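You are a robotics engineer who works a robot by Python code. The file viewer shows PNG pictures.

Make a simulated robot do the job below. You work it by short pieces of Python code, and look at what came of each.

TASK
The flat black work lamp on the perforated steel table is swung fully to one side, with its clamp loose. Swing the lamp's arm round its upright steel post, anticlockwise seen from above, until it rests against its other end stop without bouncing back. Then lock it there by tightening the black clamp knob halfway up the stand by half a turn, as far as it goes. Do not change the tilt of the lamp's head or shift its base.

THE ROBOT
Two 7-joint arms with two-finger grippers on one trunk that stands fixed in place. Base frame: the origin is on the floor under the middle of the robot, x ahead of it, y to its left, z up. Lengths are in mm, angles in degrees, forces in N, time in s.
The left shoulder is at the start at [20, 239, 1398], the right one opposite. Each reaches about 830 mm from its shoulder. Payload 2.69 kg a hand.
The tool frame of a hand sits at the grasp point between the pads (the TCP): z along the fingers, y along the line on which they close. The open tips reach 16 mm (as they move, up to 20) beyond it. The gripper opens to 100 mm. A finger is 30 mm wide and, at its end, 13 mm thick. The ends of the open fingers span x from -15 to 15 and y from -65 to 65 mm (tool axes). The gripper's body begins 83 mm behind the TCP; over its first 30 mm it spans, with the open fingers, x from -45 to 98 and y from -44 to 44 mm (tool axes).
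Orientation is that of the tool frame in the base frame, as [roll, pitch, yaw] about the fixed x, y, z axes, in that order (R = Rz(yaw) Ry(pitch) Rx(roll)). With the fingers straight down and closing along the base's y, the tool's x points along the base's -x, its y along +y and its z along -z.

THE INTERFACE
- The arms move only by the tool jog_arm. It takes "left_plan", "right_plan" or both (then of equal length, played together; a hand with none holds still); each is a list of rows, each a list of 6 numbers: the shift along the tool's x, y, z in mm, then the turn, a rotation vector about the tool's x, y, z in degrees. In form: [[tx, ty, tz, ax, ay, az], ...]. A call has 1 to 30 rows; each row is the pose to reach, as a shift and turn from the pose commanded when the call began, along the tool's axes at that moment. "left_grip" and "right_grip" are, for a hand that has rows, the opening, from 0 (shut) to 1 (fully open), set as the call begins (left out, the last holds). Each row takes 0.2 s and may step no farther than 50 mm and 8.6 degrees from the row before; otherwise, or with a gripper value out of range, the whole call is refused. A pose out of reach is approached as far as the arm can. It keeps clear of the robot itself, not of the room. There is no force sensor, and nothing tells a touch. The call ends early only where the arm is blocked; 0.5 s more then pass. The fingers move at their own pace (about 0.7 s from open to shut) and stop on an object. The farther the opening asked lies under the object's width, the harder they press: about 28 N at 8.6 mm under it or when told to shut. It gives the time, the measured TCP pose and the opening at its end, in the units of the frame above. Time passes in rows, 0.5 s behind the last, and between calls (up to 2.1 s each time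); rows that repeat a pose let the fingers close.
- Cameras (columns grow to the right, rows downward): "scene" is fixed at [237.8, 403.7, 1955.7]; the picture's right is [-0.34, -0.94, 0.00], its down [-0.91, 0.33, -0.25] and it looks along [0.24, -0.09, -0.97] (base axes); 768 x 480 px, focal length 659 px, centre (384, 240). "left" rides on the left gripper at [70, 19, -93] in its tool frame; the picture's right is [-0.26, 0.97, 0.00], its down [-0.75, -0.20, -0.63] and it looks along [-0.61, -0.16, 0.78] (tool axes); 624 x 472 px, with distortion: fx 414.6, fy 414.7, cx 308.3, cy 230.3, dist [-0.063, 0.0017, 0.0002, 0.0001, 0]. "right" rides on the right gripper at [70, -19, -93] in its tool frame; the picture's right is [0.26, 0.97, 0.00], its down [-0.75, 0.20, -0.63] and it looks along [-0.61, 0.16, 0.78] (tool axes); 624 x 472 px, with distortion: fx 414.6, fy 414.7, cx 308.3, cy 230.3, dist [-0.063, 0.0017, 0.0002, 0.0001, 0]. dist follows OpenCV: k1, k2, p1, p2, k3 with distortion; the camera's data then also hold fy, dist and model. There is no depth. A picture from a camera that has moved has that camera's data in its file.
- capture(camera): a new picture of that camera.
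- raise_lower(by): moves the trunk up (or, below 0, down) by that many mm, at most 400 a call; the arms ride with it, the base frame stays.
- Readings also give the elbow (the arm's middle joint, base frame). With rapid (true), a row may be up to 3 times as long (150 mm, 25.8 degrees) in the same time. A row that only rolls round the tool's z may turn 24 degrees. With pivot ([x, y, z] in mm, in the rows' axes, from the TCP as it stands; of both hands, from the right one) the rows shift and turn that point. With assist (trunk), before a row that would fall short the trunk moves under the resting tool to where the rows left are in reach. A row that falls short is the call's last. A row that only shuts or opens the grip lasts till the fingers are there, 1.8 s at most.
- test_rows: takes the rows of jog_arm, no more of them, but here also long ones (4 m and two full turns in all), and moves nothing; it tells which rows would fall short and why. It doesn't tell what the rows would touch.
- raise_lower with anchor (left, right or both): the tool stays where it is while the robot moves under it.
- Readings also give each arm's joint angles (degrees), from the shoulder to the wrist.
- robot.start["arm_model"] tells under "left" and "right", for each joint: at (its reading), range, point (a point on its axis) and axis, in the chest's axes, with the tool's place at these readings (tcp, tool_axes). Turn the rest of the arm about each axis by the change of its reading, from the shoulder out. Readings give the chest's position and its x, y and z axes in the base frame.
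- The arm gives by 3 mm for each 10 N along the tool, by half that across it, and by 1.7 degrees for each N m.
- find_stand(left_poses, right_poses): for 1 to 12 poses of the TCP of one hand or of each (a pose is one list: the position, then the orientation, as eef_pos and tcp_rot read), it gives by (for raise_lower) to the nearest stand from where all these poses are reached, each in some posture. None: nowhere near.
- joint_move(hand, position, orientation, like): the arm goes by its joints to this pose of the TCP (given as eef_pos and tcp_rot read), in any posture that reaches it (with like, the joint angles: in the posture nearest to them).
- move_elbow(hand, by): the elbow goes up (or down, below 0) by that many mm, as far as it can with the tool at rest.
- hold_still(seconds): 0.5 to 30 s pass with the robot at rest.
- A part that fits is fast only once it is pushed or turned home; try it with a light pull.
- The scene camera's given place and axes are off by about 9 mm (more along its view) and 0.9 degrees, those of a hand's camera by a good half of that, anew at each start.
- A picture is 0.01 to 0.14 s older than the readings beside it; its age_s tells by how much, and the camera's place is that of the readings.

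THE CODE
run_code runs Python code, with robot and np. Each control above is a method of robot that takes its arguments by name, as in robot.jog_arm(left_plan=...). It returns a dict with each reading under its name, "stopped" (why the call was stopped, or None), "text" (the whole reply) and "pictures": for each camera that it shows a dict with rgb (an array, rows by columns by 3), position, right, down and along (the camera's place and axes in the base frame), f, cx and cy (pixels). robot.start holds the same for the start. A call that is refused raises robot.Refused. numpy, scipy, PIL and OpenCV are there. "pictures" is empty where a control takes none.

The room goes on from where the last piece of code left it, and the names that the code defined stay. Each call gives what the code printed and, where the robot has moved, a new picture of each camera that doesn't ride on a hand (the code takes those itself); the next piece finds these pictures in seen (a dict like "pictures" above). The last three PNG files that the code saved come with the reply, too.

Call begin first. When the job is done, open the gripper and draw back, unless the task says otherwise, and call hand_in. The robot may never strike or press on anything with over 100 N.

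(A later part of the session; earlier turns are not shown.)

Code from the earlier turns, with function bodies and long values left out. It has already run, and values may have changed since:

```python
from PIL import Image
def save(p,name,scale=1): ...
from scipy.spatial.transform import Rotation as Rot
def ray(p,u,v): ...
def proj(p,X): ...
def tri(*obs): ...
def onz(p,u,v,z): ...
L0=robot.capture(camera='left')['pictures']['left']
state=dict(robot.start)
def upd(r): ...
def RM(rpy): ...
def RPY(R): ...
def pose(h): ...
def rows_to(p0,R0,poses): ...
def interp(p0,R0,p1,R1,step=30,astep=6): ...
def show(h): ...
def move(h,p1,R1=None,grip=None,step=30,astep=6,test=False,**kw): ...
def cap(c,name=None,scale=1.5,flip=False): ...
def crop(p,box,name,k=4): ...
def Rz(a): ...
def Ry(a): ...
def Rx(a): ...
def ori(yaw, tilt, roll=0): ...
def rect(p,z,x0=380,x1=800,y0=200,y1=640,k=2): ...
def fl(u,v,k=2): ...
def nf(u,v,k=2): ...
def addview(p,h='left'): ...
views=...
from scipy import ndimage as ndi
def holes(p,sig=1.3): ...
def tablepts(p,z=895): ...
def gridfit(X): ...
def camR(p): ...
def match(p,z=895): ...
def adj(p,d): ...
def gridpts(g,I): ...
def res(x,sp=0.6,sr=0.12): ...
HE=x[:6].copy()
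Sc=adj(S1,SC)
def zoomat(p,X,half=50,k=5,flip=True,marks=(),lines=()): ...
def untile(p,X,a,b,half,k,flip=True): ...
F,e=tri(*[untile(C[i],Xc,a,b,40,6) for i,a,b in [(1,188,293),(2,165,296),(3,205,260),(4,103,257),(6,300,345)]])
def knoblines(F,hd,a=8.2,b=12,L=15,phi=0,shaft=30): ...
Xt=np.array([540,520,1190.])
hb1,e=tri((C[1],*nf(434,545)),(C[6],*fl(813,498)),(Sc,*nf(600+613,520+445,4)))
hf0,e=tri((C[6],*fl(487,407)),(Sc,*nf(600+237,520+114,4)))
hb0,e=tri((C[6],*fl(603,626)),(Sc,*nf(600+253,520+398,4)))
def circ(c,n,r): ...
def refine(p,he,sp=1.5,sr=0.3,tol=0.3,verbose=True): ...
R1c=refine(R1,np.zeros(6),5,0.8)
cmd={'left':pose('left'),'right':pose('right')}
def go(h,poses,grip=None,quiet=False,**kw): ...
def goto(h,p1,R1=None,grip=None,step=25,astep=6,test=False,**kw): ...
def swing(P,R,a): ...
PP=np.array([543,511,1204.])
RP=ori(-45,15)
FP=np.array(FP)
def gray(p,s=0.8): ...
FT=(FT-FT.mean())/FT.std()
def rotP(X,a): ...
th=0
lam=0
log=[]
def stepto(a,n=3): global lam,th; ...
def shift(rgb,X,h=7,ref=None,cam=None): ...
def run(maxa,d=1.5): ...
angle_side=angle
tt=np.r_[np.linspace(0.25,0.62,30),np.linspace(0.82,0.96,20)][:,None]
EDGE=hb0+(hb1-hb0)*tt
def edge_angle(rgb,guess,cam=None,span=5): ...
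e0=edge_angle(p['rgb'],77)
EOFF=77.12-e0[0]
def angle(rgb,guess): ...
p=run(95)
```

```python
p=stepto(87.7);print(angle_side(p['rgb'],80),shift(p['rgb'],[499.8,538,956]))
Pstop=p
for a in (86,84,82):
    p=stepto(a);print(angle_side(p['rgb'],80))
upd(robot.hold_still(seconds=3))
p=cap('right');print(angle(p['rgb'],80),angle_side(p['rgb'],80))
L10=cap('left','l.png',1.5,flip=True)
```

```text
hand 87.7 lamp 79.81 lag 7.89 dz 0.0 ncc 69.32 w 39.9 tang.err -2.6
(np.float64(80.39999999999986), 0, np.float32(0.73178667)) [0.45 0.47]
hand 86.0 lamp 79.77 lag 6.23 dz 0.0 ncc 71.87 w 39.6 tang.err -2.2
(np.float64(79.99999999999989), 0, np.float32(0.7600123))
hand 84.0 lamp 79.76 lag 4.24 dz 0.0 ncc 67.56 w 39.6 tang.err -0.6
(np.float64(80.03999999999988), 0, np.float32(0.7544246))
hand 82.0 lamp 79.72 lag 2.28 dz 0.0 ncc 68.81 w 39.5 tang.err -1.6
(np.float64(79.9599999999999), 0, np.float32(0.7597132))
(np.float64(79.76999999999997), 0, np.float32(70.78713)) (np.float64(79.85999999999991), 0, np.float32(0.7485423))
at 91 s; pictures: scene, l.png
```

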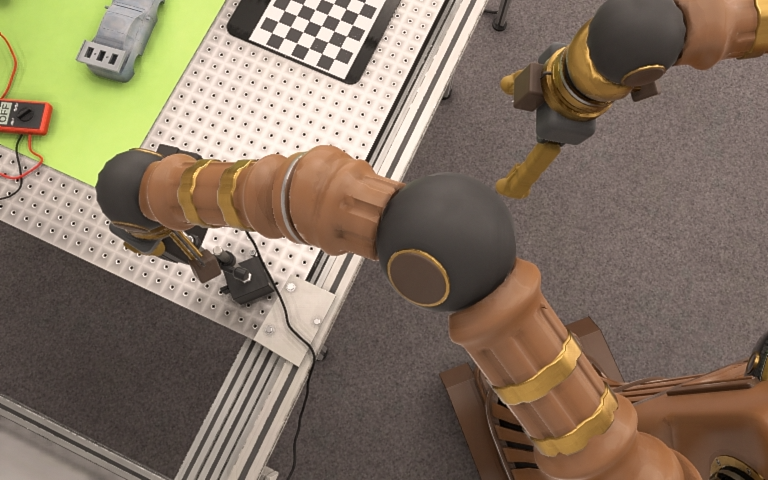

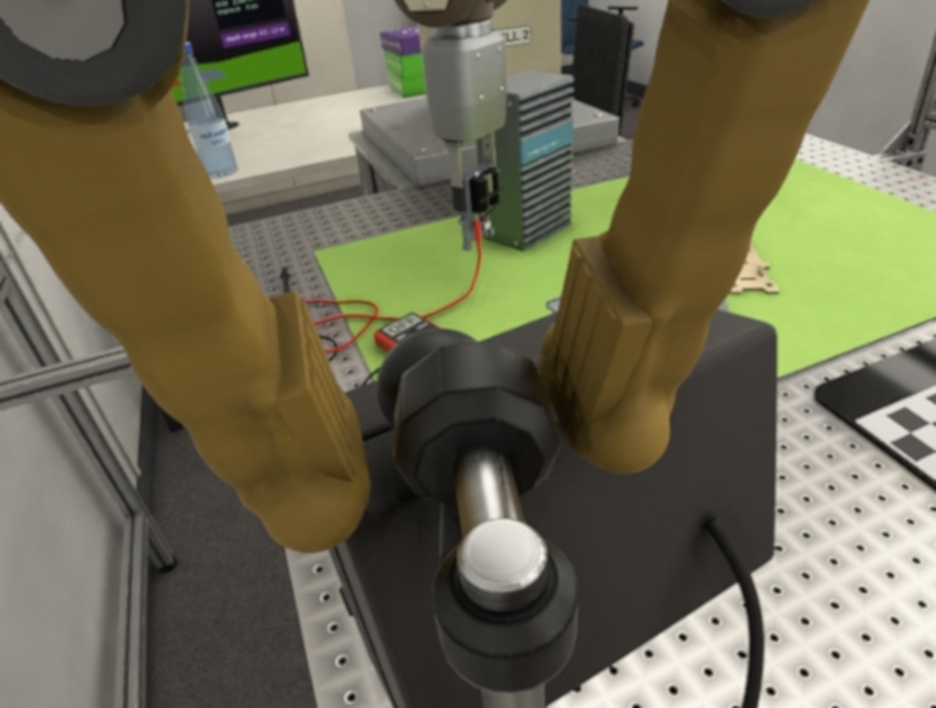

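```python
go('left',[swing(PP,RP,80)]*3,grip=0.55)
P,R=cmd['left']
goto('left',P+[0,0,90],R,step=12)
p=cap('right');print(angle(p['rgb'],80),angle_side(p['rgb'],80))
F1=rotP(F,80);HD=230.;print(F1)
zk=-np.array([np.cos(np.radians(HD)),np.sin(np.radians(HD)),0])
p0,R0_=cmd['left']
W1=(np.array([400,440,1290.]),ori(50,20))
W2=(F1-130*zk+[0,0,80],ori(50,50,-90))
W3=(F1-100*zk,ori(50,90,-179.9))
W4=(F1-3*zk,ori(50,90,-179.9))
plan=[W1,W2,W3,W4]+[(W4[0],W4[1]@Rz(a)) for a in (60,120,190)]
print(robot.test_rows(left_plan=rows_to(p0,R0_,plan))['text'])
print(robot.find_stand(left_poses=[list(P)+list(RPY(R)) for P,R in plan[2:]])['text'])
```

```text
left [533.0, 575.1, 1206.9] [179.8, 14.8, -144.8] w 55.2 j [120.4, 12.5, -45.1, 70.3, 45.2, -46.9, -24.8] elb [297.9, 328.4, 1537.7] stop None t 91.4
  meas-cmd [-0.79 -0.67  2.9 ] [0.04 0.27 0.25]
left [534.1, 574.1, 1295.5] [179.8, 14.9, -144.8] w 55.2 j [126.8, 10.2, -50.6, 66.9, 41.8, -57.2, -21.4] elb [280.6, 320.2, 1570.2] stop None t 93.5
  meas-cmd [ 0.31 -1.67  1.5 ] [0.1  0.19 0.25]
(np.float64(79.70999999999997), 0, np.float32(71.18394)) (np.float64(79.81999999999987), 0, np.float32(0.75281644))
[ 469.54  520.78 1080.14]
every row is in reach
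by: -200.0
at 93 s; pictures: scene
```

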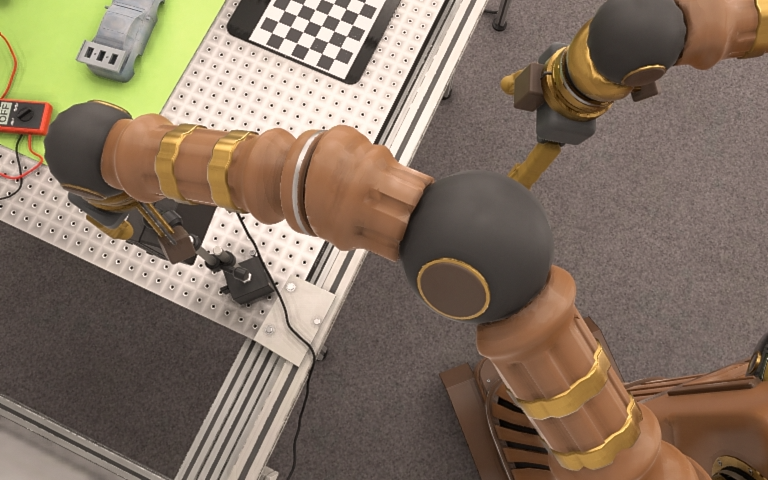

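```python
goto('left',*W1)
S2=cap('scene')
goto('left',W2[0]+[0,0,30],W2[1])
S3=cap('scene');crop(S3,(100,130,340,370),'s.png')
p=cap('right','r.png',1.5,flip=True)
```

```text
left [399.1, 438.5, 1290.1] [179.8, 20.3, -129.7] w 55.2 j [149.3, -15.1, -42.5, 122.0, 50.9, -31.0, -20.0] elb [200.3, 173.7, 1658.8] stop None t 96.0
  meas-cmd [-0.9 -1.5  0.1] [ 0.35 -0.05  0.37]
left [387.4, 420.1, 1190.6] [-129.8, 0.0, -39.8] w 55.2 j [142.7, 43.5, 4.5, 141.6, 40.1, 75.5, 59.8] elb [186.0, 459.7, 1565.7] stop None t 100.4
  meas-cmd [ 1.42 -1.1   0.46] [ 0.15 -0.13  0.2 ]
at 100 s; pictures: scene, s.png, r.png
```

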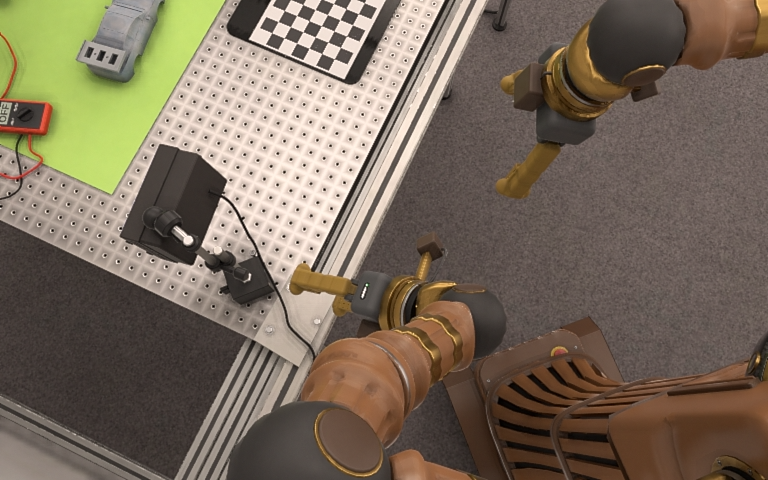

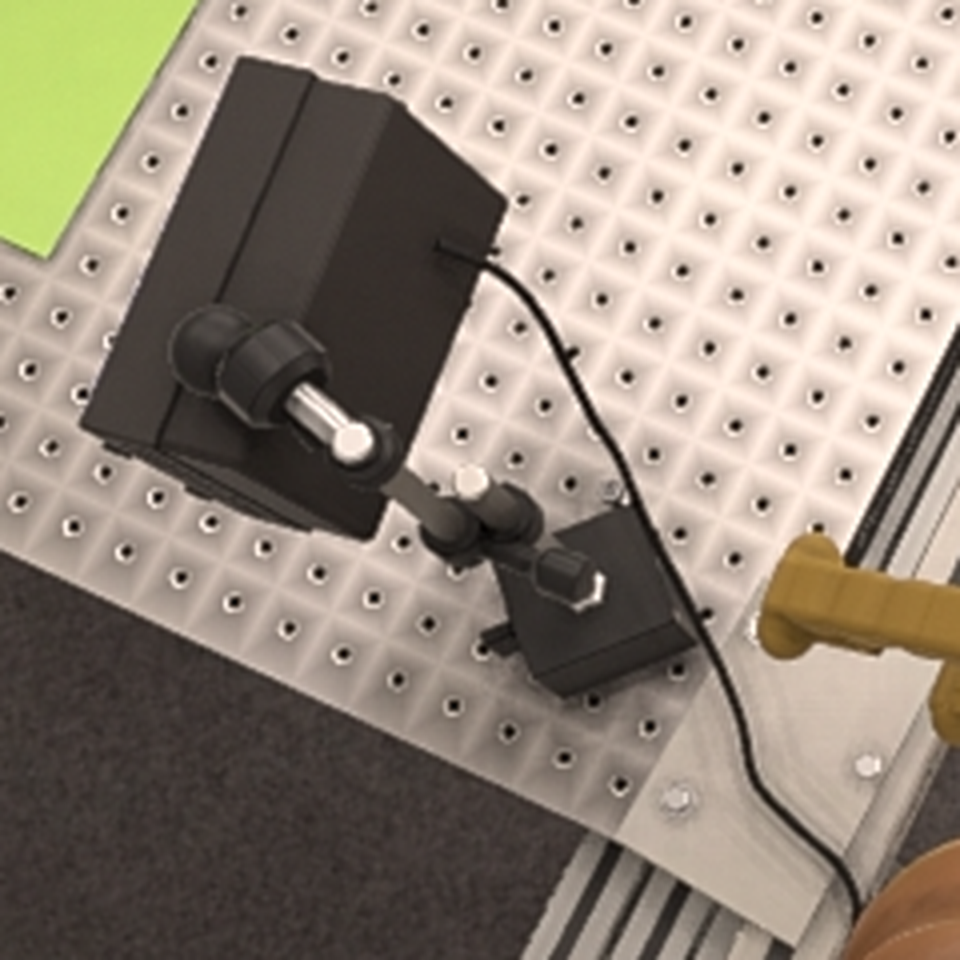

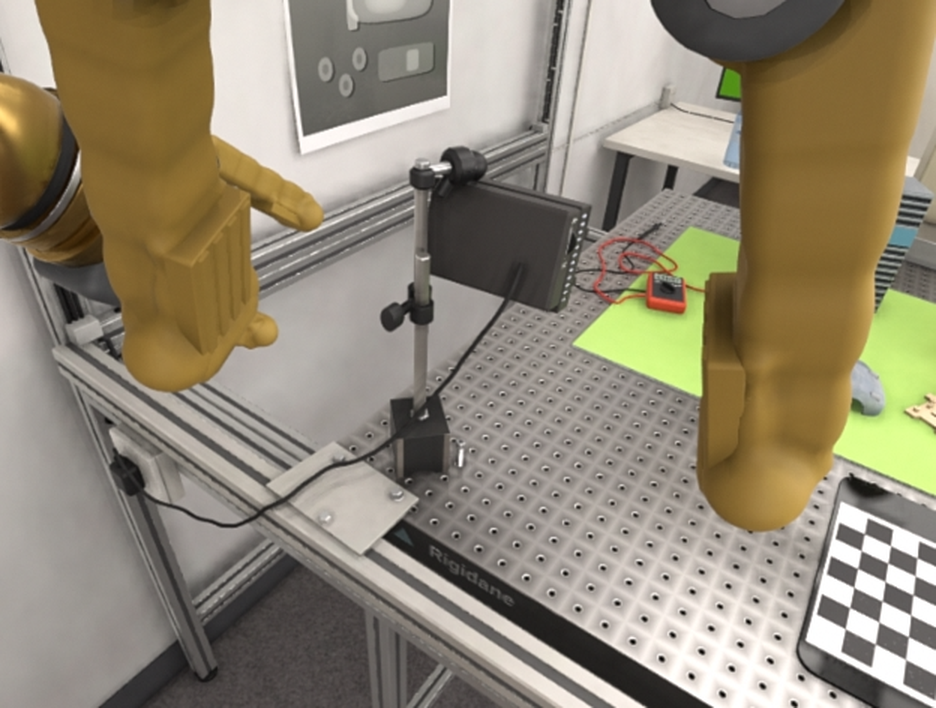

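```python
RK=ori(50,90,-179.99)
goto('left',F1-90*zk,RK,test=True)
goto('left',F1-90*zk,RK)
goto('left',F1-60*zk,RK,step=15,grip=0.4)
L11=cap('left','l.png',2);C11=refine(L11,HE)
print(robot.test_rows(left_plan=rows_to(*cmd['left'],[(F1-3*zk,RK@Rz(a)) for a in (0,60,120,200)]))['text'])
p=cap('right','r.png',1.5,flip=True)
```

```text
every row is in reach
left [413.3, 451.4, 1080.7] [-26.2, -89.8, -103.9] w 55.2 j [66.7, 55.5, 53.2, 111.5, -15.9, 117.7, 139.5] elb [196.7, 489.1, 1301.2] stop None t 105.1
  meas-cmd [ 1.61 -0.44  0.56] [ 0.19 -0.06 -0.1 ]
left [431.7, 473.6, 1080.5] [-6.2, -89.6, -123.6] w 40.0 j [68.1, 56.9, 53.4, 107.3, -15.5, 112.2, 139.8] elb [195.4, 496.3, 1311.5] stop None t 107.0
  meas-cmd [ 0.72 -1.22  0.36] [ 0.33 -0.23  0.2 ]
refine n 58 off [ 1.22 -0.71] d [ 0.44  4.42  0.74  0.4  -0.01 -0.09] rms 0.1351488670099947
left hand would fall short: row 4 (row 4: joint 3, 7 at its end (1 is at the shoulder); short by 1.0 mm and 92.0 degrees; another posture of the arm reaches the last pose; with assist the robot looks for a place from which the rows are in reach)
at 107 s; pictures: scene, l.png, r.png
```

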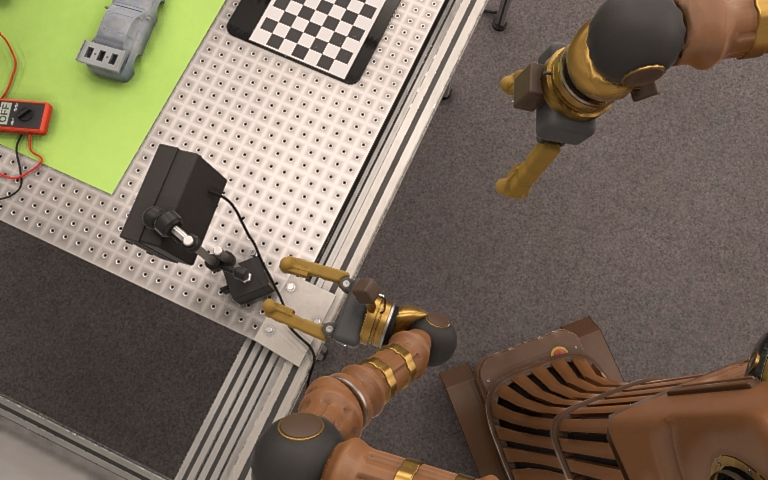

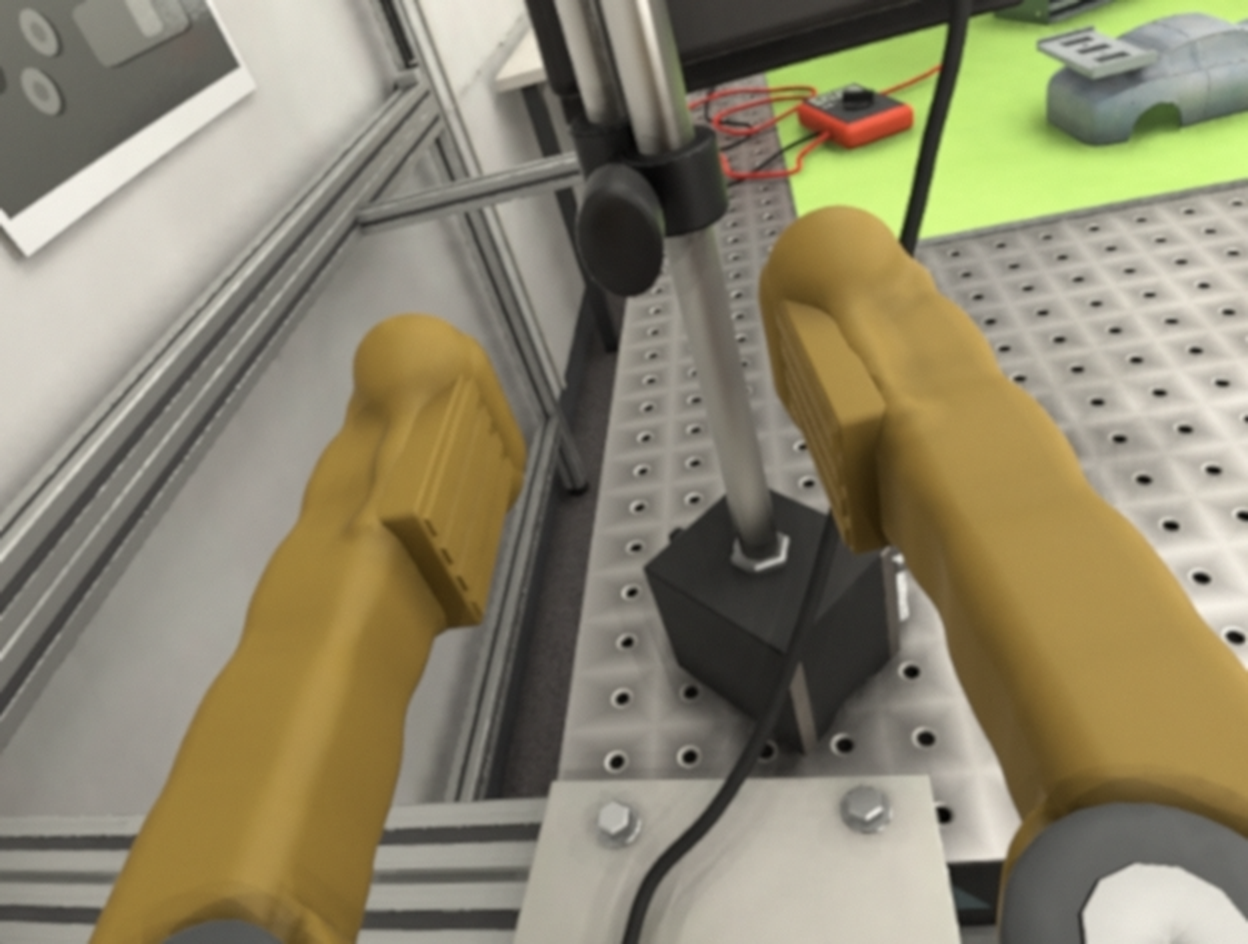

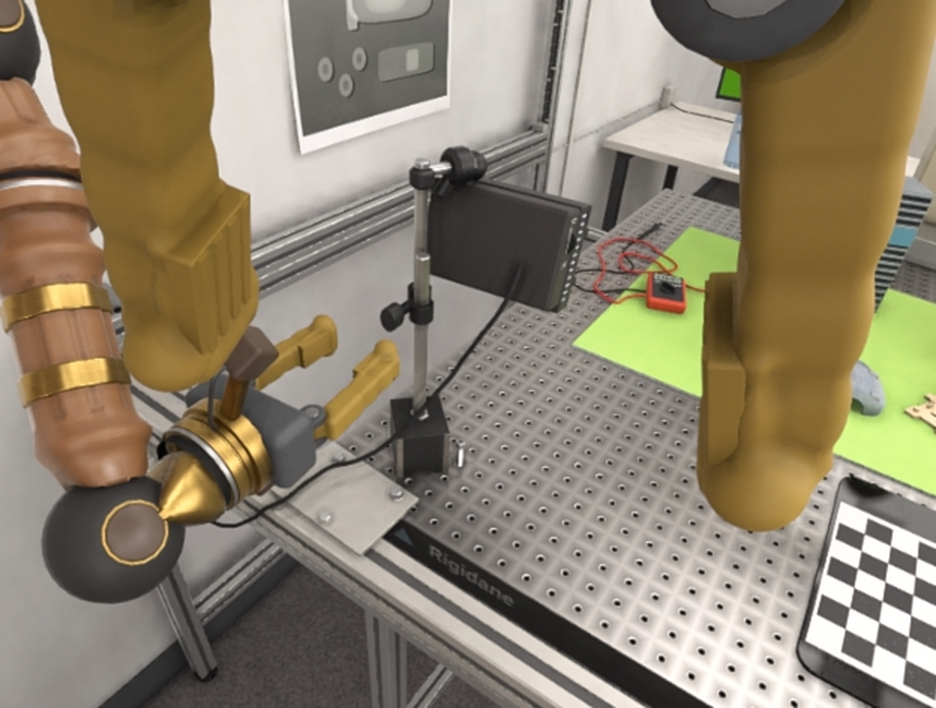

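```python
addview(L11)
r=upd(robot.move_elbow(hand='left',by=-110));show('left');print(r['text'][:300])
```

```text
left [432.3, 473.9, 1081.1] [-23.2, -89.7, -106.7] w 40.0 j [10.6, 56.2, 128.5, 107.3, -45.3, 95.1, 110.4] elb [73.1, 492.9, 1207.3] stop None t 109.1
time: 109.1
left_eef_pos: [432.3, 473.9, 1081.1]
left_tcp_rot: [-23.2, -89.7, -106.7]
left_width: 40.0
left_joint angles: [10.6, 56.2, 128.5, 107.3, -45.3, 95.1, 110.4]
left_elbow: [73.1, 492.9, 1207.3]
right_eef_pos: [458.0, 171.4, 1301.1]
right_tcp_rot: [-180.0, 15.0, -115.2]
right_width: 99.9
rig
at 109 s; pictures: scene
```

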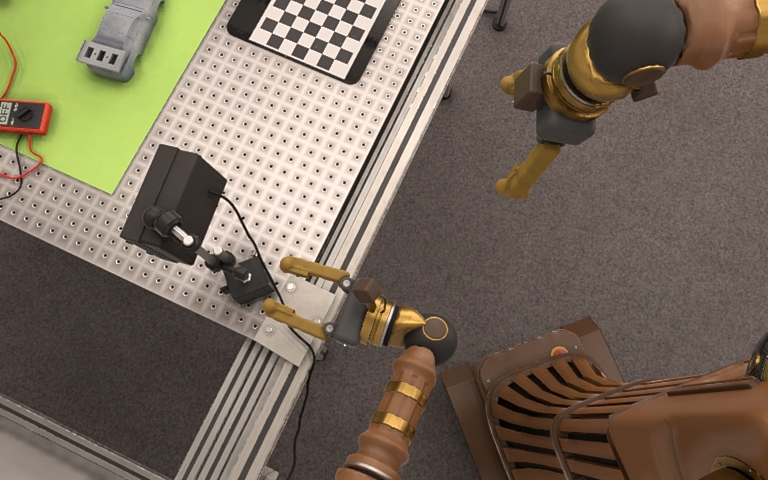

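```python
PK=F1-35*zk
goto('left',PK,RK,step=10)
reh=[]
for a in (0,45,90,135,180):
    if a: goto('left',PK,RK@Rz(a),astep=9)
    q=cap('left');P,R=pose('left');reh.append((q,P,R,a))
ims=[]
for q,P,R,a in reh:
    c=adj(q,HE);ims.append(zoomat(c,F1,half=60,k=4,flip=False,lines=knoblines(F1,230,7.8,11.5,13)))
pr=cap('right');ims.append(zoomat(R1c|{'rgb':pr['rgb']},F1,half=60,k=4,lines=knoblines(F1,230,7.8,11.5,13)))
Image.fromarray(np.vstack([np.hstack(ims[:3]),np.hstack(ims[3:])])).save('k.png')
save(reh[-1][0],'l.png',1.5);Image.fromarray(pr['rgb'][::-1,::-1]).resize((936,708),Image.LANCZOS).save('r.png')
```

```text
left [448.7, 493.9, 1081.5] [-12.6, -89.6, -117.1] w 40.0 j [15.0, 58.1, 125.3, 103.9, -42.1, 92.8, 113.1] elb [86.1, 499.3, 1218.9] stop None t 110.2
  meas-cmd [ 1.65 -0.07  1.36] [ 0.35 -0.19  0.3 ]
left [448.0, 494.7, 1081.0] [-89.2, -44.9, -40.4] w 40.0 j [22.8, 60.3, 114.5, 103.6, -38.5, 95.9, 72.0] elb [102.8, 506.0, 1233.5] stop None t 111.7
  meas-cmd [0.95 0.73 0.86] [ 0.49 -0.3   0.17]
left [448.1, 494.9, 1081.2] [-89.7, 0.0, -39.9] w 40.0 j [29.2, 61.5, 106.2, 103.7, -35.4, 97.9, 29.9] elb [113.0, 507.7, 1248.2] stop None t 113.3
  meas-cmd [1.05 0.93 1.06] [ 0.22 -0.2   0.1 ]
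left [448.0, 494.4, 1080.7] [-89.6, 44.7, -39.5] w 40.0 j [35.8, 62.1, 97.6, 103.7, -32.4, 99.9, -12.0] elb [125.9, 508.9, 1259.4] stop None t 114.9
  meas-cmd [0.95 0.43 0.56] [ 0.02 -0.42  0.22]
left [447.3, 493.4, 1081.6] [37.7, 89.7, 87.8] w 40.0 j [42.4, 62.5, 88.9, 104.0, -29.6, 101.6, -54.4] elb [138.2, 510.7, 1265.7] stop None t 116.4
  meas-cmd [ 0.25 -0.57  1.46] [ 0.29 -0.02  0.1 ]
at 116 s; pictures: scene, k.png, l.png, r.png
```

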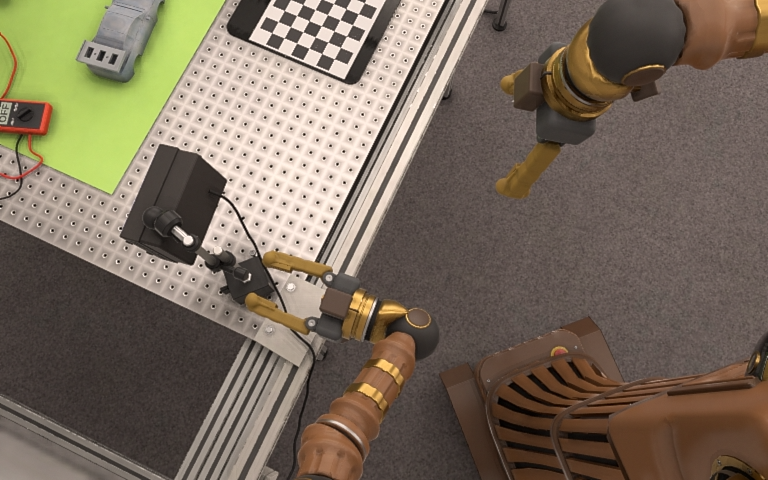

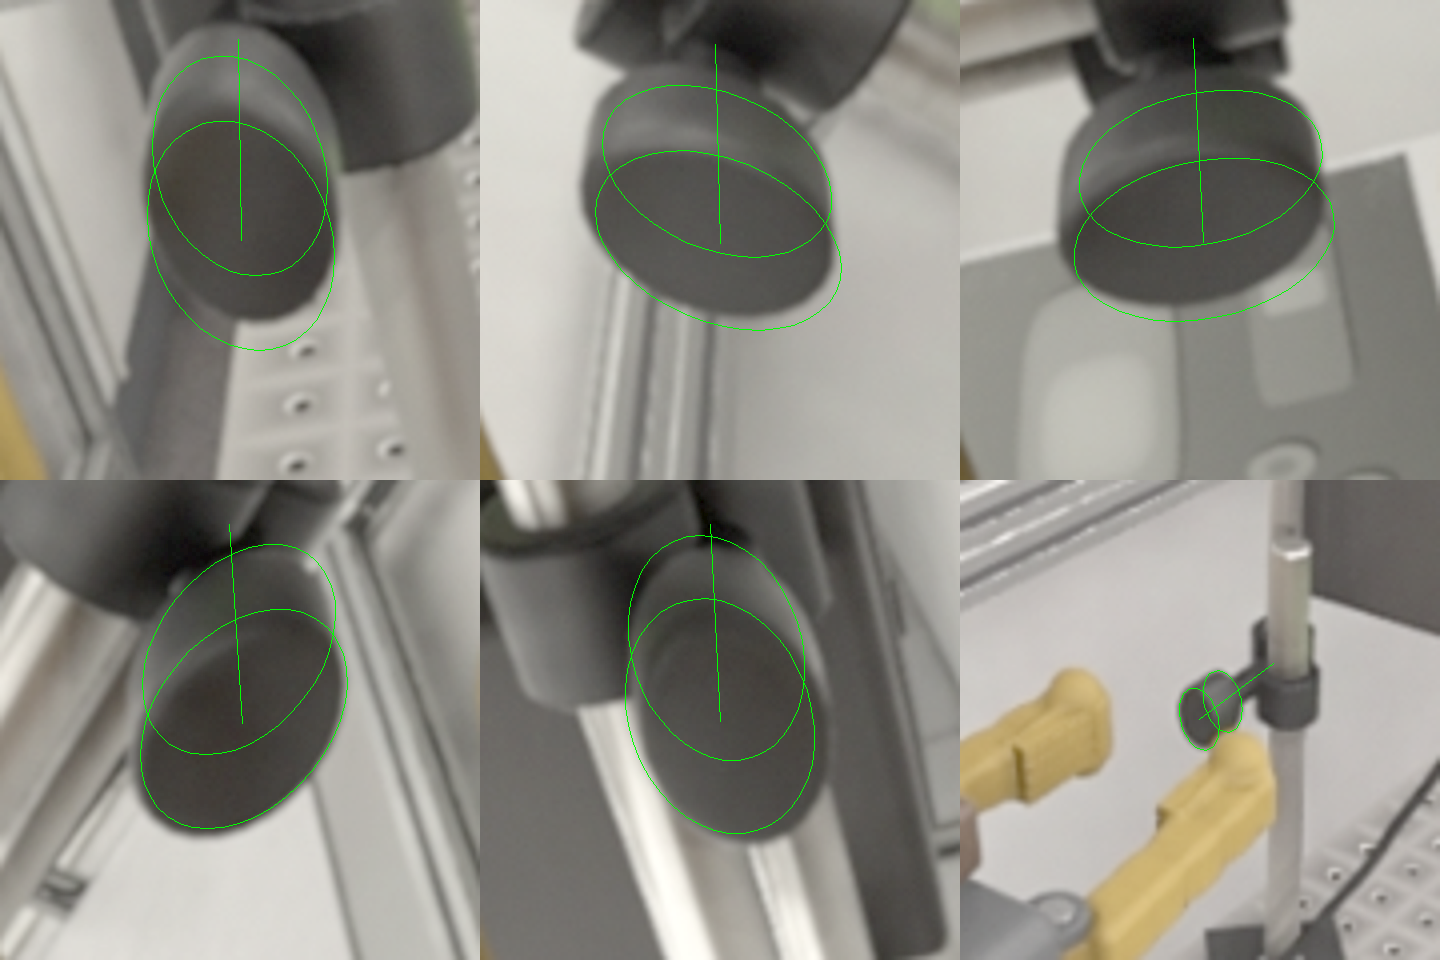

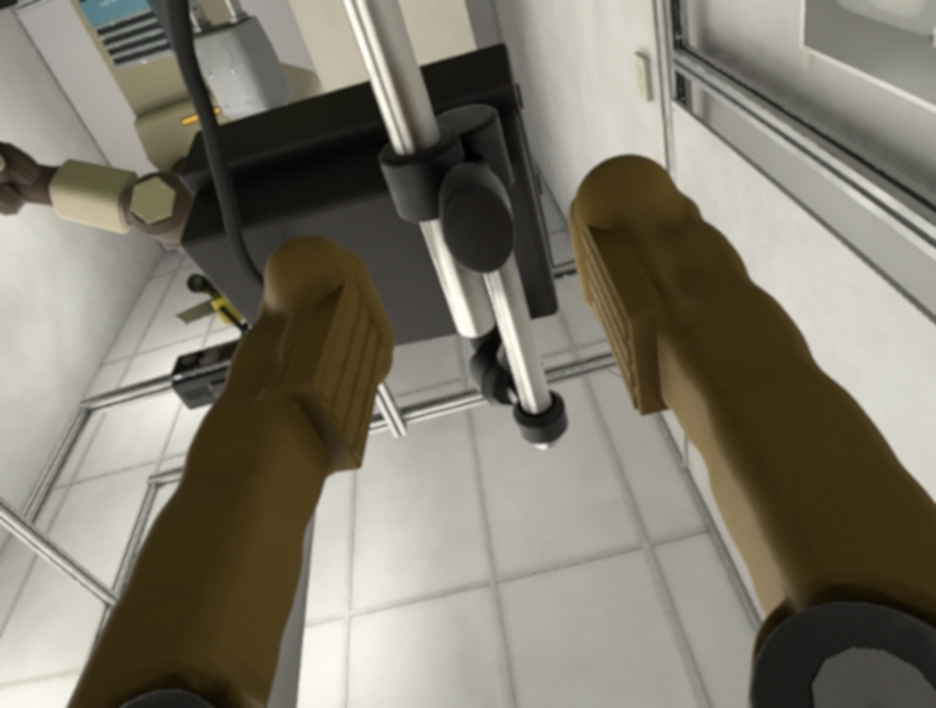

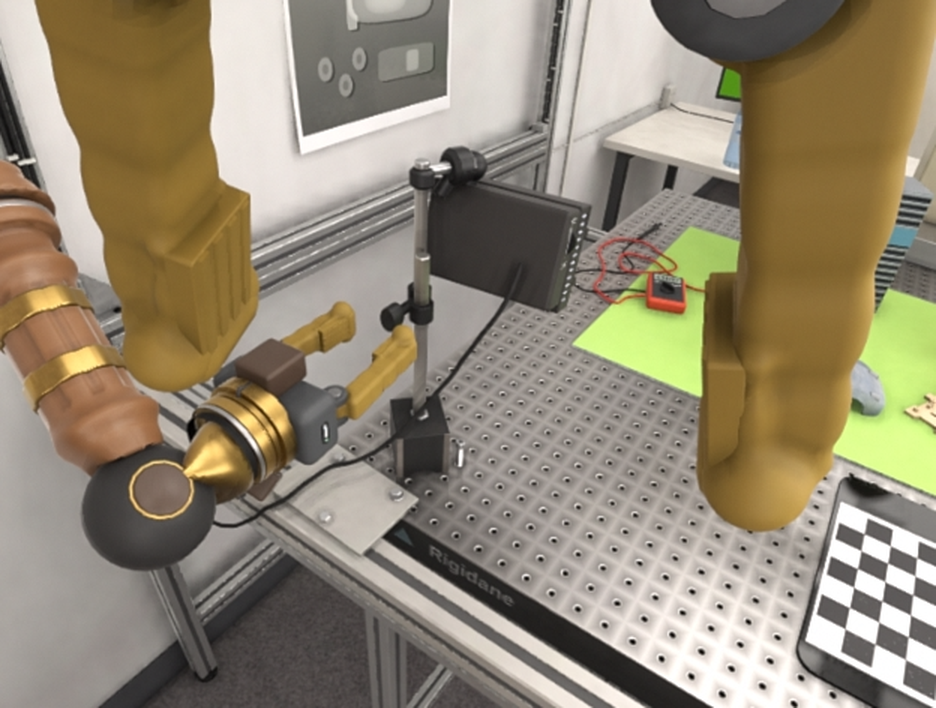

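```python
Rn=np.array([[-0.26,0.97,0.0],[-0.75,-0.20,-0.63],[-0.61,-0.16,0.78]]).T
Rs=Rot.from_matrix([v[2].T@camR(v[0]) for v in views]+[R.T@camR(q) for q,P,R,a in reh]).mean().as_matrix()
TC=dict(L0);TC['position']=np.array([70,18.8,-93.]);TC['right'],TC['down'],TC['along']=Rs.T
TC=adj(TC,HE);print(TC['position'])
cent=[(243,210),(230,228),(233,228),(240,250),(253,250)]
A=[];b=[]
for (q,P,R,a),(ta,tb) in zip(reh,cent):
    _,u,v=untile(adj(q,HE),F1,ta,tb,60,4,False)
    t=onz(TC,u,v,35)[:2];print(a,round(u,1),round(v,1),t, 'reading',RK.T@(P-PK))
    A.append(np.c_[Rz(-a)[:2,:2],np.eye(2)]);b.append(t)
A=np.vstack(A);b=np.concatenate(b);s=np.linalg.lstsq(A,b,rcond=None)[0];print('w (up,right)',s[:2],'bias',s[2:],'res',A@s-b)
print(RK)
```

```text
[ 68.6   15.46 -91.74]
0 311.4 155.1 [ 0.15 -0.65] reading [1.36 1.31 1.01]
45 312.1 156.6 [-0.48 -0.55] reading [0.86 0.26 1.17]
90 315.9 158.6 [-1.59  0.51] reading [1.06 0.21 1.39]
135 318.6 157.1 [-1.27  1.57] reading [0.56 0.46 0.94]
180 317.9 153.1 [0.31 1.71] reading [ 1.46  0.56 -0.27]
w (up,right) [ 0.11 -1.38] bias [0.09 0.57] res [ 0.05 -0.16 -0.33  0.07  0.3  -0.04  0.31 -0.1  -0.33  0.24]
[[ 0.    0.77  0.64]
 [-0.   -0.64  0.77]
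 [ 1.   -0.   -0.  ]]
at 116 s; pictures: none, as the robot has not moved
```

```python
goto('left',PK,RK@Rz(90),astep=8);goto('left',PK,RK,astep=8,grip=0.3)
Sref=cap('scene')
# scene-camera measure of the swing: edges of the head
def sedge(rgb):
    g=gray({'rgb':rgb},0.8)
    out=[]
    for E0,E1,tt_,sg in ((hb0,hb1,np.linspace(0.25,0.8,40),1),(hf0,hf0+(hb1-hb0),np.linspace(0.3,0.95,40),-1)):
        E=E0+(E1-E0)*tt_[:,None];n=np.array([0.879,-0.477,0])
        def sc(a):
            f=lambda d:(lambda uv:ndi.map_coordinates(g,[uv[:,1],uv[:,0]],order=3,prefilter=False))(proj(Sc,rotP(E+d*n,a)))
            return sg*(f(-1.5)-f(1.5)).mean()
        b=max((sc(a),a) for a in np.arange(72,88,0.3))[1]
        s,b=max((sc(a),a) for a in np.arange(b-0.3,b+0.3,0.02));out.append(b)
    return np.array(out)
print(sedge(S3['rgb']),sedge(Sref['rgb']))
def status():
    s=cap('scene');p=cap('right')
    print('   lamp: scene',sedge(s['rgb']),'right',round(angle(p['rgb'],80)[0],2),round(angle_side(p['rgb'],80)[0],2),'w',state['left_width'])
    return s,p
PG=F1-2.5*zk
goto('left',PG,RK,step=6)
s,p=status()
q=cap('left','l.png',2)
Image.fromarray(np.hstack([zoomat(R1c|{'rgb':p['rgb']},F1,half=50,k=6),zoomat(Sc|{'rgb':s['rgb']},F1,half=50,k=6,flip=False)])).save('k.png')
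```

```text
left [448.6, 493.0, 1079.6] [-89.9, 0.0, -39.6] w 40.0 j [29.0, 61.3, 106.5, 103.7, -35.3, 98.0, 29.8] elb [112.8, 505.9, 1243.4] stop None t 119.3
  meas-cmd [ 1.55 -0.97 -0.54] [ 0.07 -0.07  0.4 ]
left [448.3, 492.8, 1079.3] [16.9, -89.7, -146.7] w 30.1 j [16.2, 58.3, 123.6, 103.6, -41.6, 93.3, 114.0] elb [91.6, 498.2, 1218.1] stop None t 122.3
  meas-cmd [ 1.25 -1.17 -0.84] [ 0.16 -0.26  0.2 ]
[79.38 80.42] [79.38 80.42]
left [470.0, 517.5, 1080.2] [-0.3, -89.7, -129.6] w 30.1 j [18.8, 58.6, 124.0, 98.3, -39.8, 88.2, 115.3] elb [94.6, 503.4, 1225.1] stop None t 123.8
  meas-cmd [ 2.06 -1.37  0.06] [ 0.22 -0.2   0.1 ]
   lamp: scene [79.4  80.42] right 79.74 79.9 w 30.1
at 124 s; pictures: scene, l.png, k.png
```

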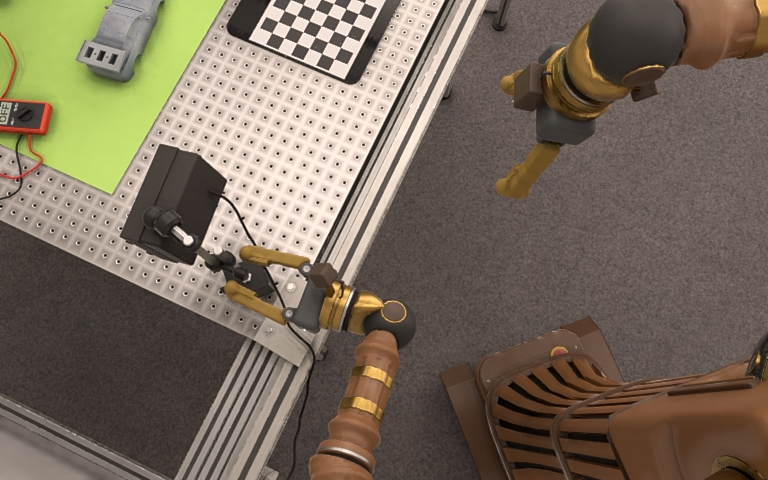

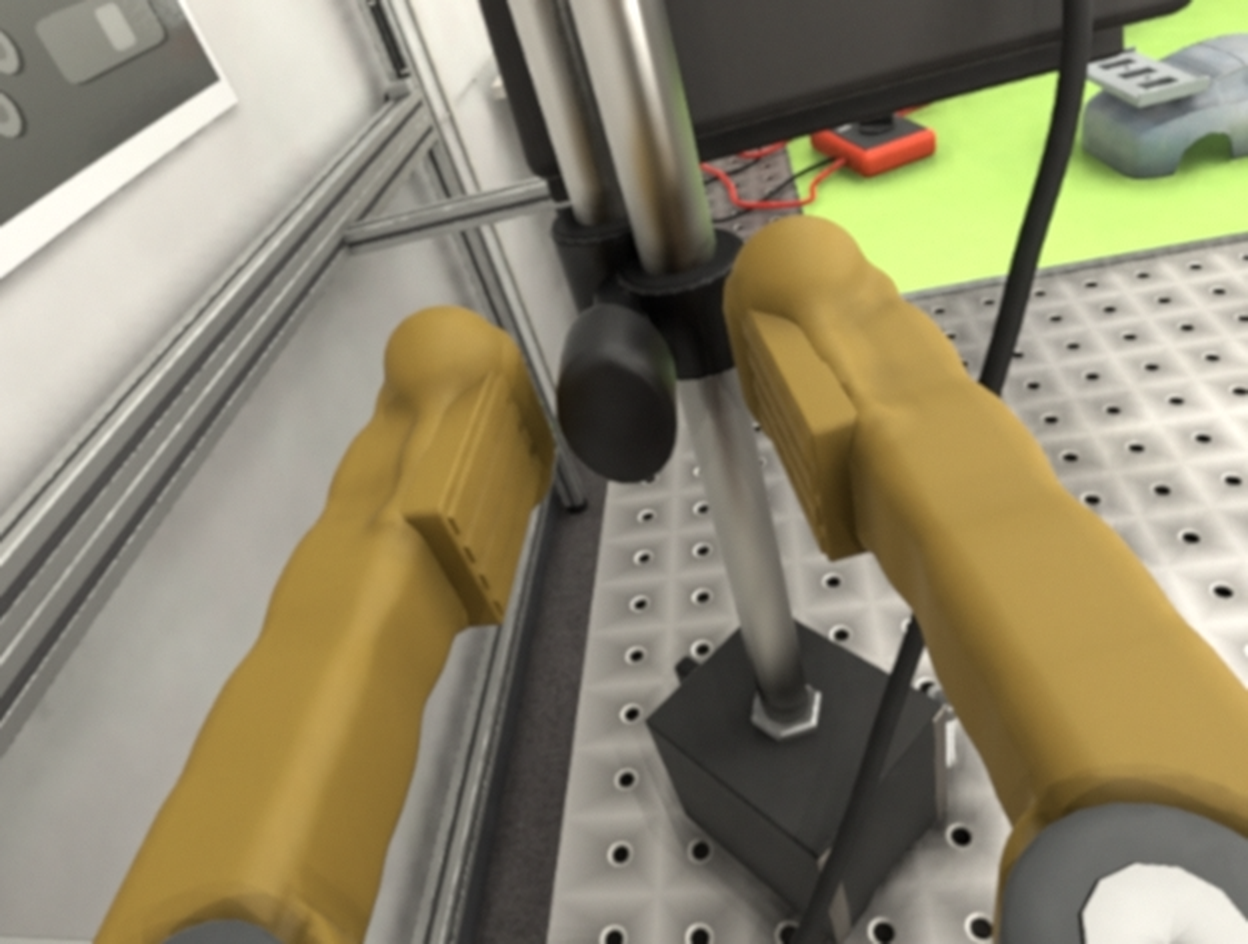

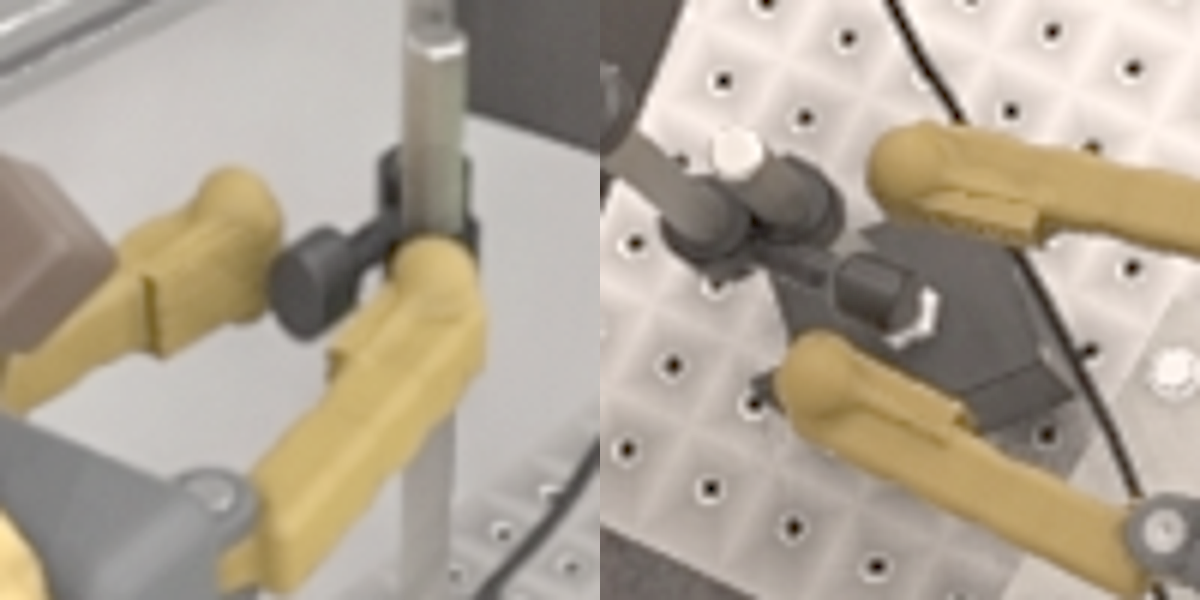

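```python
print(onz(TC,*nf(619,423),2.5))
Image.fromarray(zoomat(TC|{'rgb':q['rgb']},[0,0,8],half=70,k=6,flip=False,lines=[np.array([[11.5*np.cos(t),-1.6+7.8*np.sin(t),zz] for t in np.linspace(0,6.3,40)]) for zz in (2.5,15.5)])).save('k0.png')
yk=RK[:,1]
PG=F1-3.7*zk-0.4*yk
goto('left',PG,RK)
go('left',[cmd['left']]*3,grip=0.2);status()
go('left',[cmd['left']]*4,grip=0.13);s,p=status()
q=cap('left','l.png',2)
Image.fromarray(np.hstack([zoomat(R1c|{'rgb':p['rgb']},F1,half=50,k=6),zoomat(Sc|{'rgb':s['rgb']},F1,half=50,k=6,flip=False)])).save('k.png')
```

```text
[ 0.54 -1.7   2.5 ]
left [468.6, 517.9, 1080.8] [-0.9, -89.7, -129.1] w 30.1 j [18.7, 58.7, 123.9, 98.6, -39.8, 88.4, 115.3] elb [96.2, 502.6, 1224.5] stop None t 124.4
  meas-cmd [ 1.74 -0.3   0.66] [ 0.23 -0.2  -0.  ]
left [468.8, 518.0, 1080.8] [-9.6, -89.8, -120.2] w 19.9 j [18.7, 58.8, 123.9, 98.7, -39.7, 88.3, 115.2] elb [96.2, 502.6, 1224.5] stop None t 125.3
  meas-cmd [ 1.94 -0.2   0.66] [ 0.17 -0.11  0.2 ]
   lamp: scene [79.4  80.42] right 79.77 79.84 w 19.9
left [469.0, 519.4, 1081.4] [-33.3, -89.7, -96.3] w 16.4 j [18.7, 58.9, 123.9, 98.7, -39.6, 88.4, 115.1] elb [96.2, 504.1, 1226.0] stop None t 126.5
  meas-cmd [2.14 1.2  1.26] [ 0.29 -0.04  0.4 ]
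   lamp: scene [79.4  80.42] right 79.77 79.62 w 16.4
at 127 s; pictures: scene, k0.png, l.png, k.png
```

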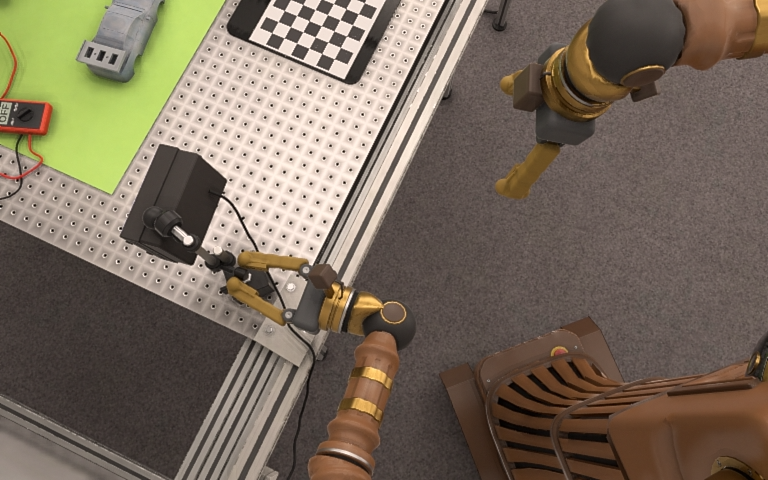

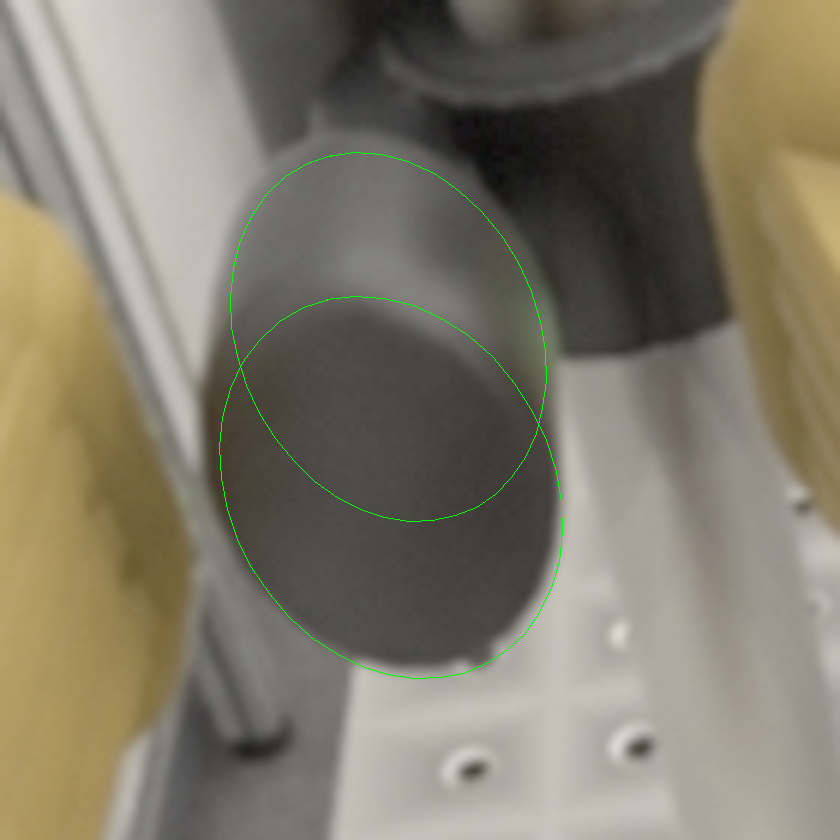

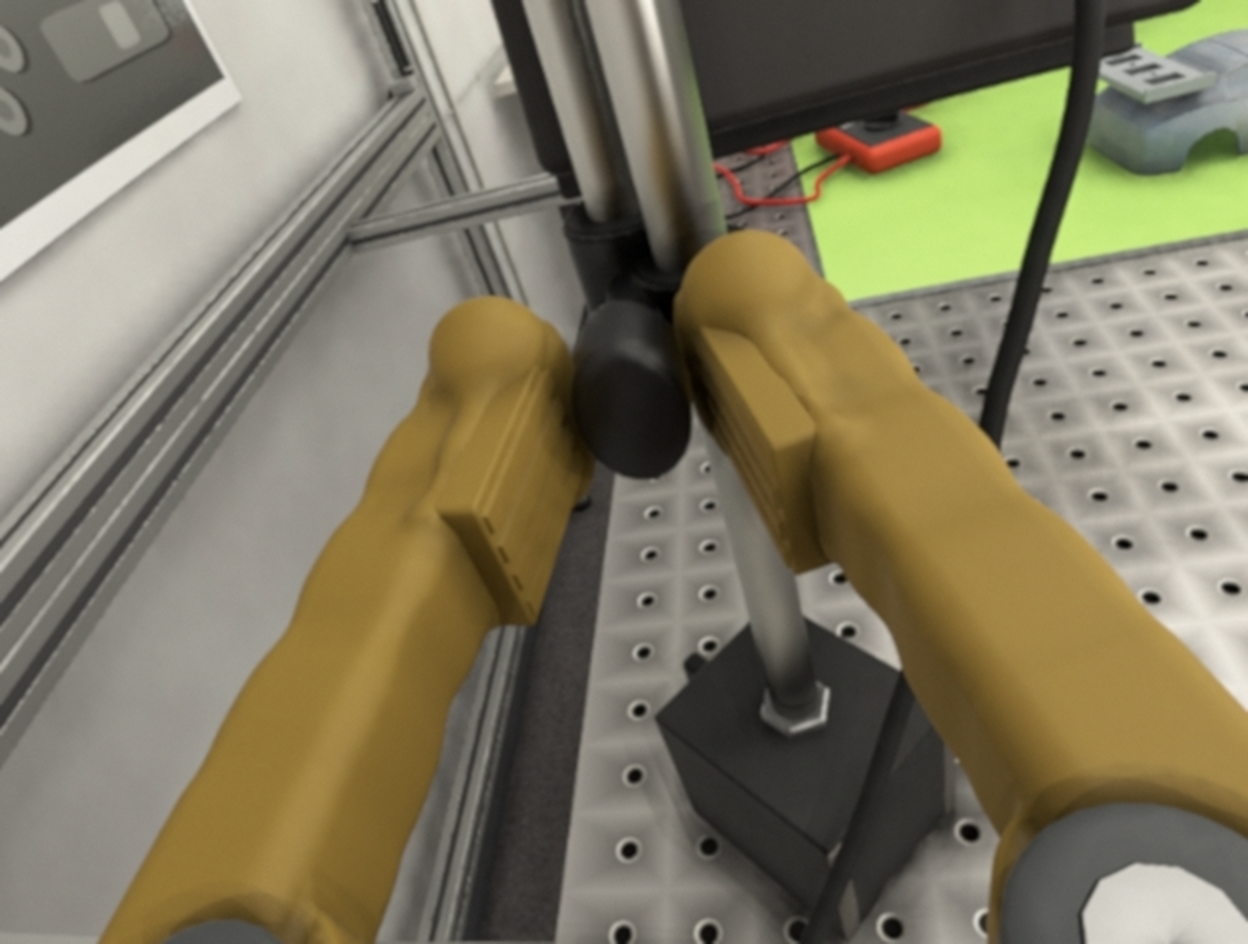

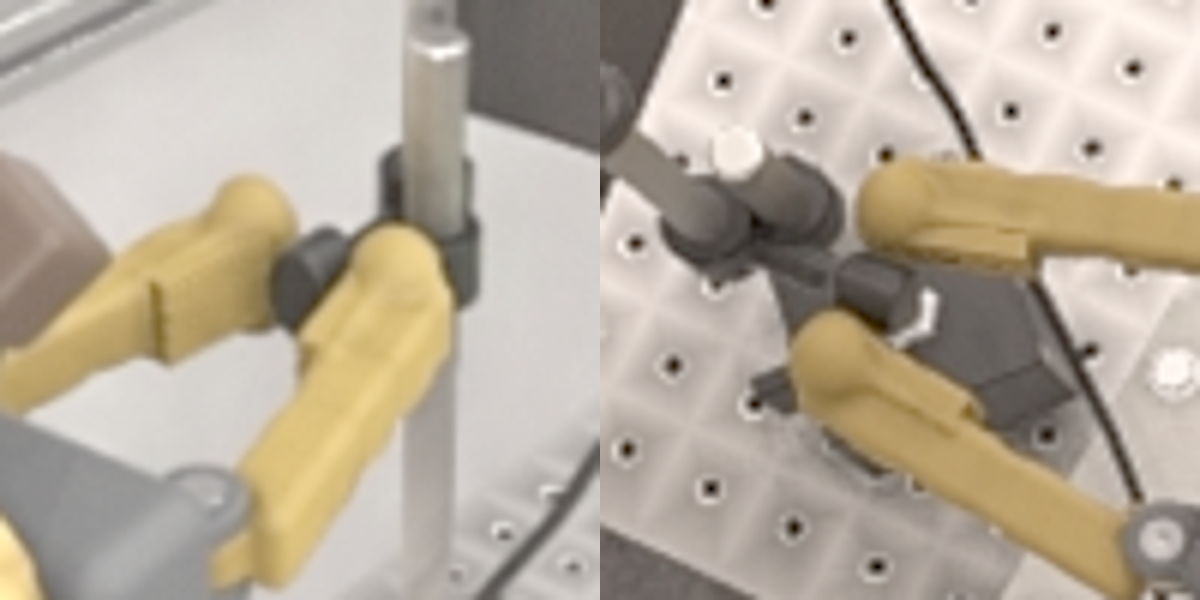

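```python
go('left',[cmd['left']]*3,grip=0.06);status()
ph=0;kp=[]
def roll(a,n=None):
    global ph
    n=n or max(1,int(np.ceil(abs(a-ph)/4)))
    go('left',[(PG,RK@Rz(t)) for t in np.linspace(ph,a,n+1)[1:]],quiet=True);ph=a
    P,R=pose('left');e=Rot.from_matrix(cmd['left'][1].T@R).as_rotvec(degrees=True)
    print('roll',a,'err(up,right,fwd)',RK.T@(P-PG),'rot err',e)
    s,p=status();q=cap('left');kp.append((a,q,s,p));return sedge(s['rgb'])
for a in range(15,91,15):
    e=roll(a)
    if e[1]<80.42-0.6: print('lamp left the stop');break
def sheet(items,name='k.png'):
    ims=[zoomat(TC|{'rgb':q['rgb']},[0,0,8],half=70,k=3,flip=False) for a,q,s,p in items]
    while len(ims)%3: ims.append(ims[0]*0)
    Image.fromarray(np.vstack([np.hstack(ims[i:i+3]) for i in range(0,len(ims),3)])).save(name)
sheet(kp)
```

```text
left [469.0, 519.5, 1081.4] [-43.6, -89.7, -85.8] w 16.4 j [18.7, 58.8, 123.9, 98.7, -39.5, 88.5, 115.0] elb [96.2, 504.1, 1226.0] stop None t 127.5
  meas-cmd [2.14 1.3  1.26] [0.29 0.01 0.6 ]
   lamp: scene [79.4  80.42] right 79.77 79.6 w 16.4
roll 15 err(up,right,fwd) [1.26 0.67 2.38] rot err [ 0.63  0.21 -0.11]
   lamp: scene [79.42 80.42] right 79.71 79.62 w 16.4
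roll 30 err(up,right,fwd) [1.26 0.53 2.39] rot err [ 0.64  0.15 -0.31]
   lamp: scene [79.42 80.42] right 79.77 79.64 w 16.4
roll 45 err(up,right,fwd) [1.36 0.45 2.33] rot err [ 0.8  -0.   -0.41]
   lamp: scene [79.44 80.42] right 79.71 79.56 w 16.4
roll 60 err(up,right,fwd) [1.46 0.31 2.34] rot err [ 0.85 -0.43 -0.01]
   lamp: scene [79.46 80.42] right 79.74 79.64 w 16.4
roll 75 err(up,right,fwd) [1.66 0.23 2.28] rot err [ 0.68 -0.29 -0.11]
   lamp: scene [79.46 80.44] right 79.86 79.64 w 16.4
roll 90 err(up,right,fwd) [1.76 0.23 2.28] rot err [ 0.5  -0.3   0.09]
   lamp: scene [79.48 80.44] right 79.68 79.5 w 16.4
at 135 s; pictures: scene, k.png
```

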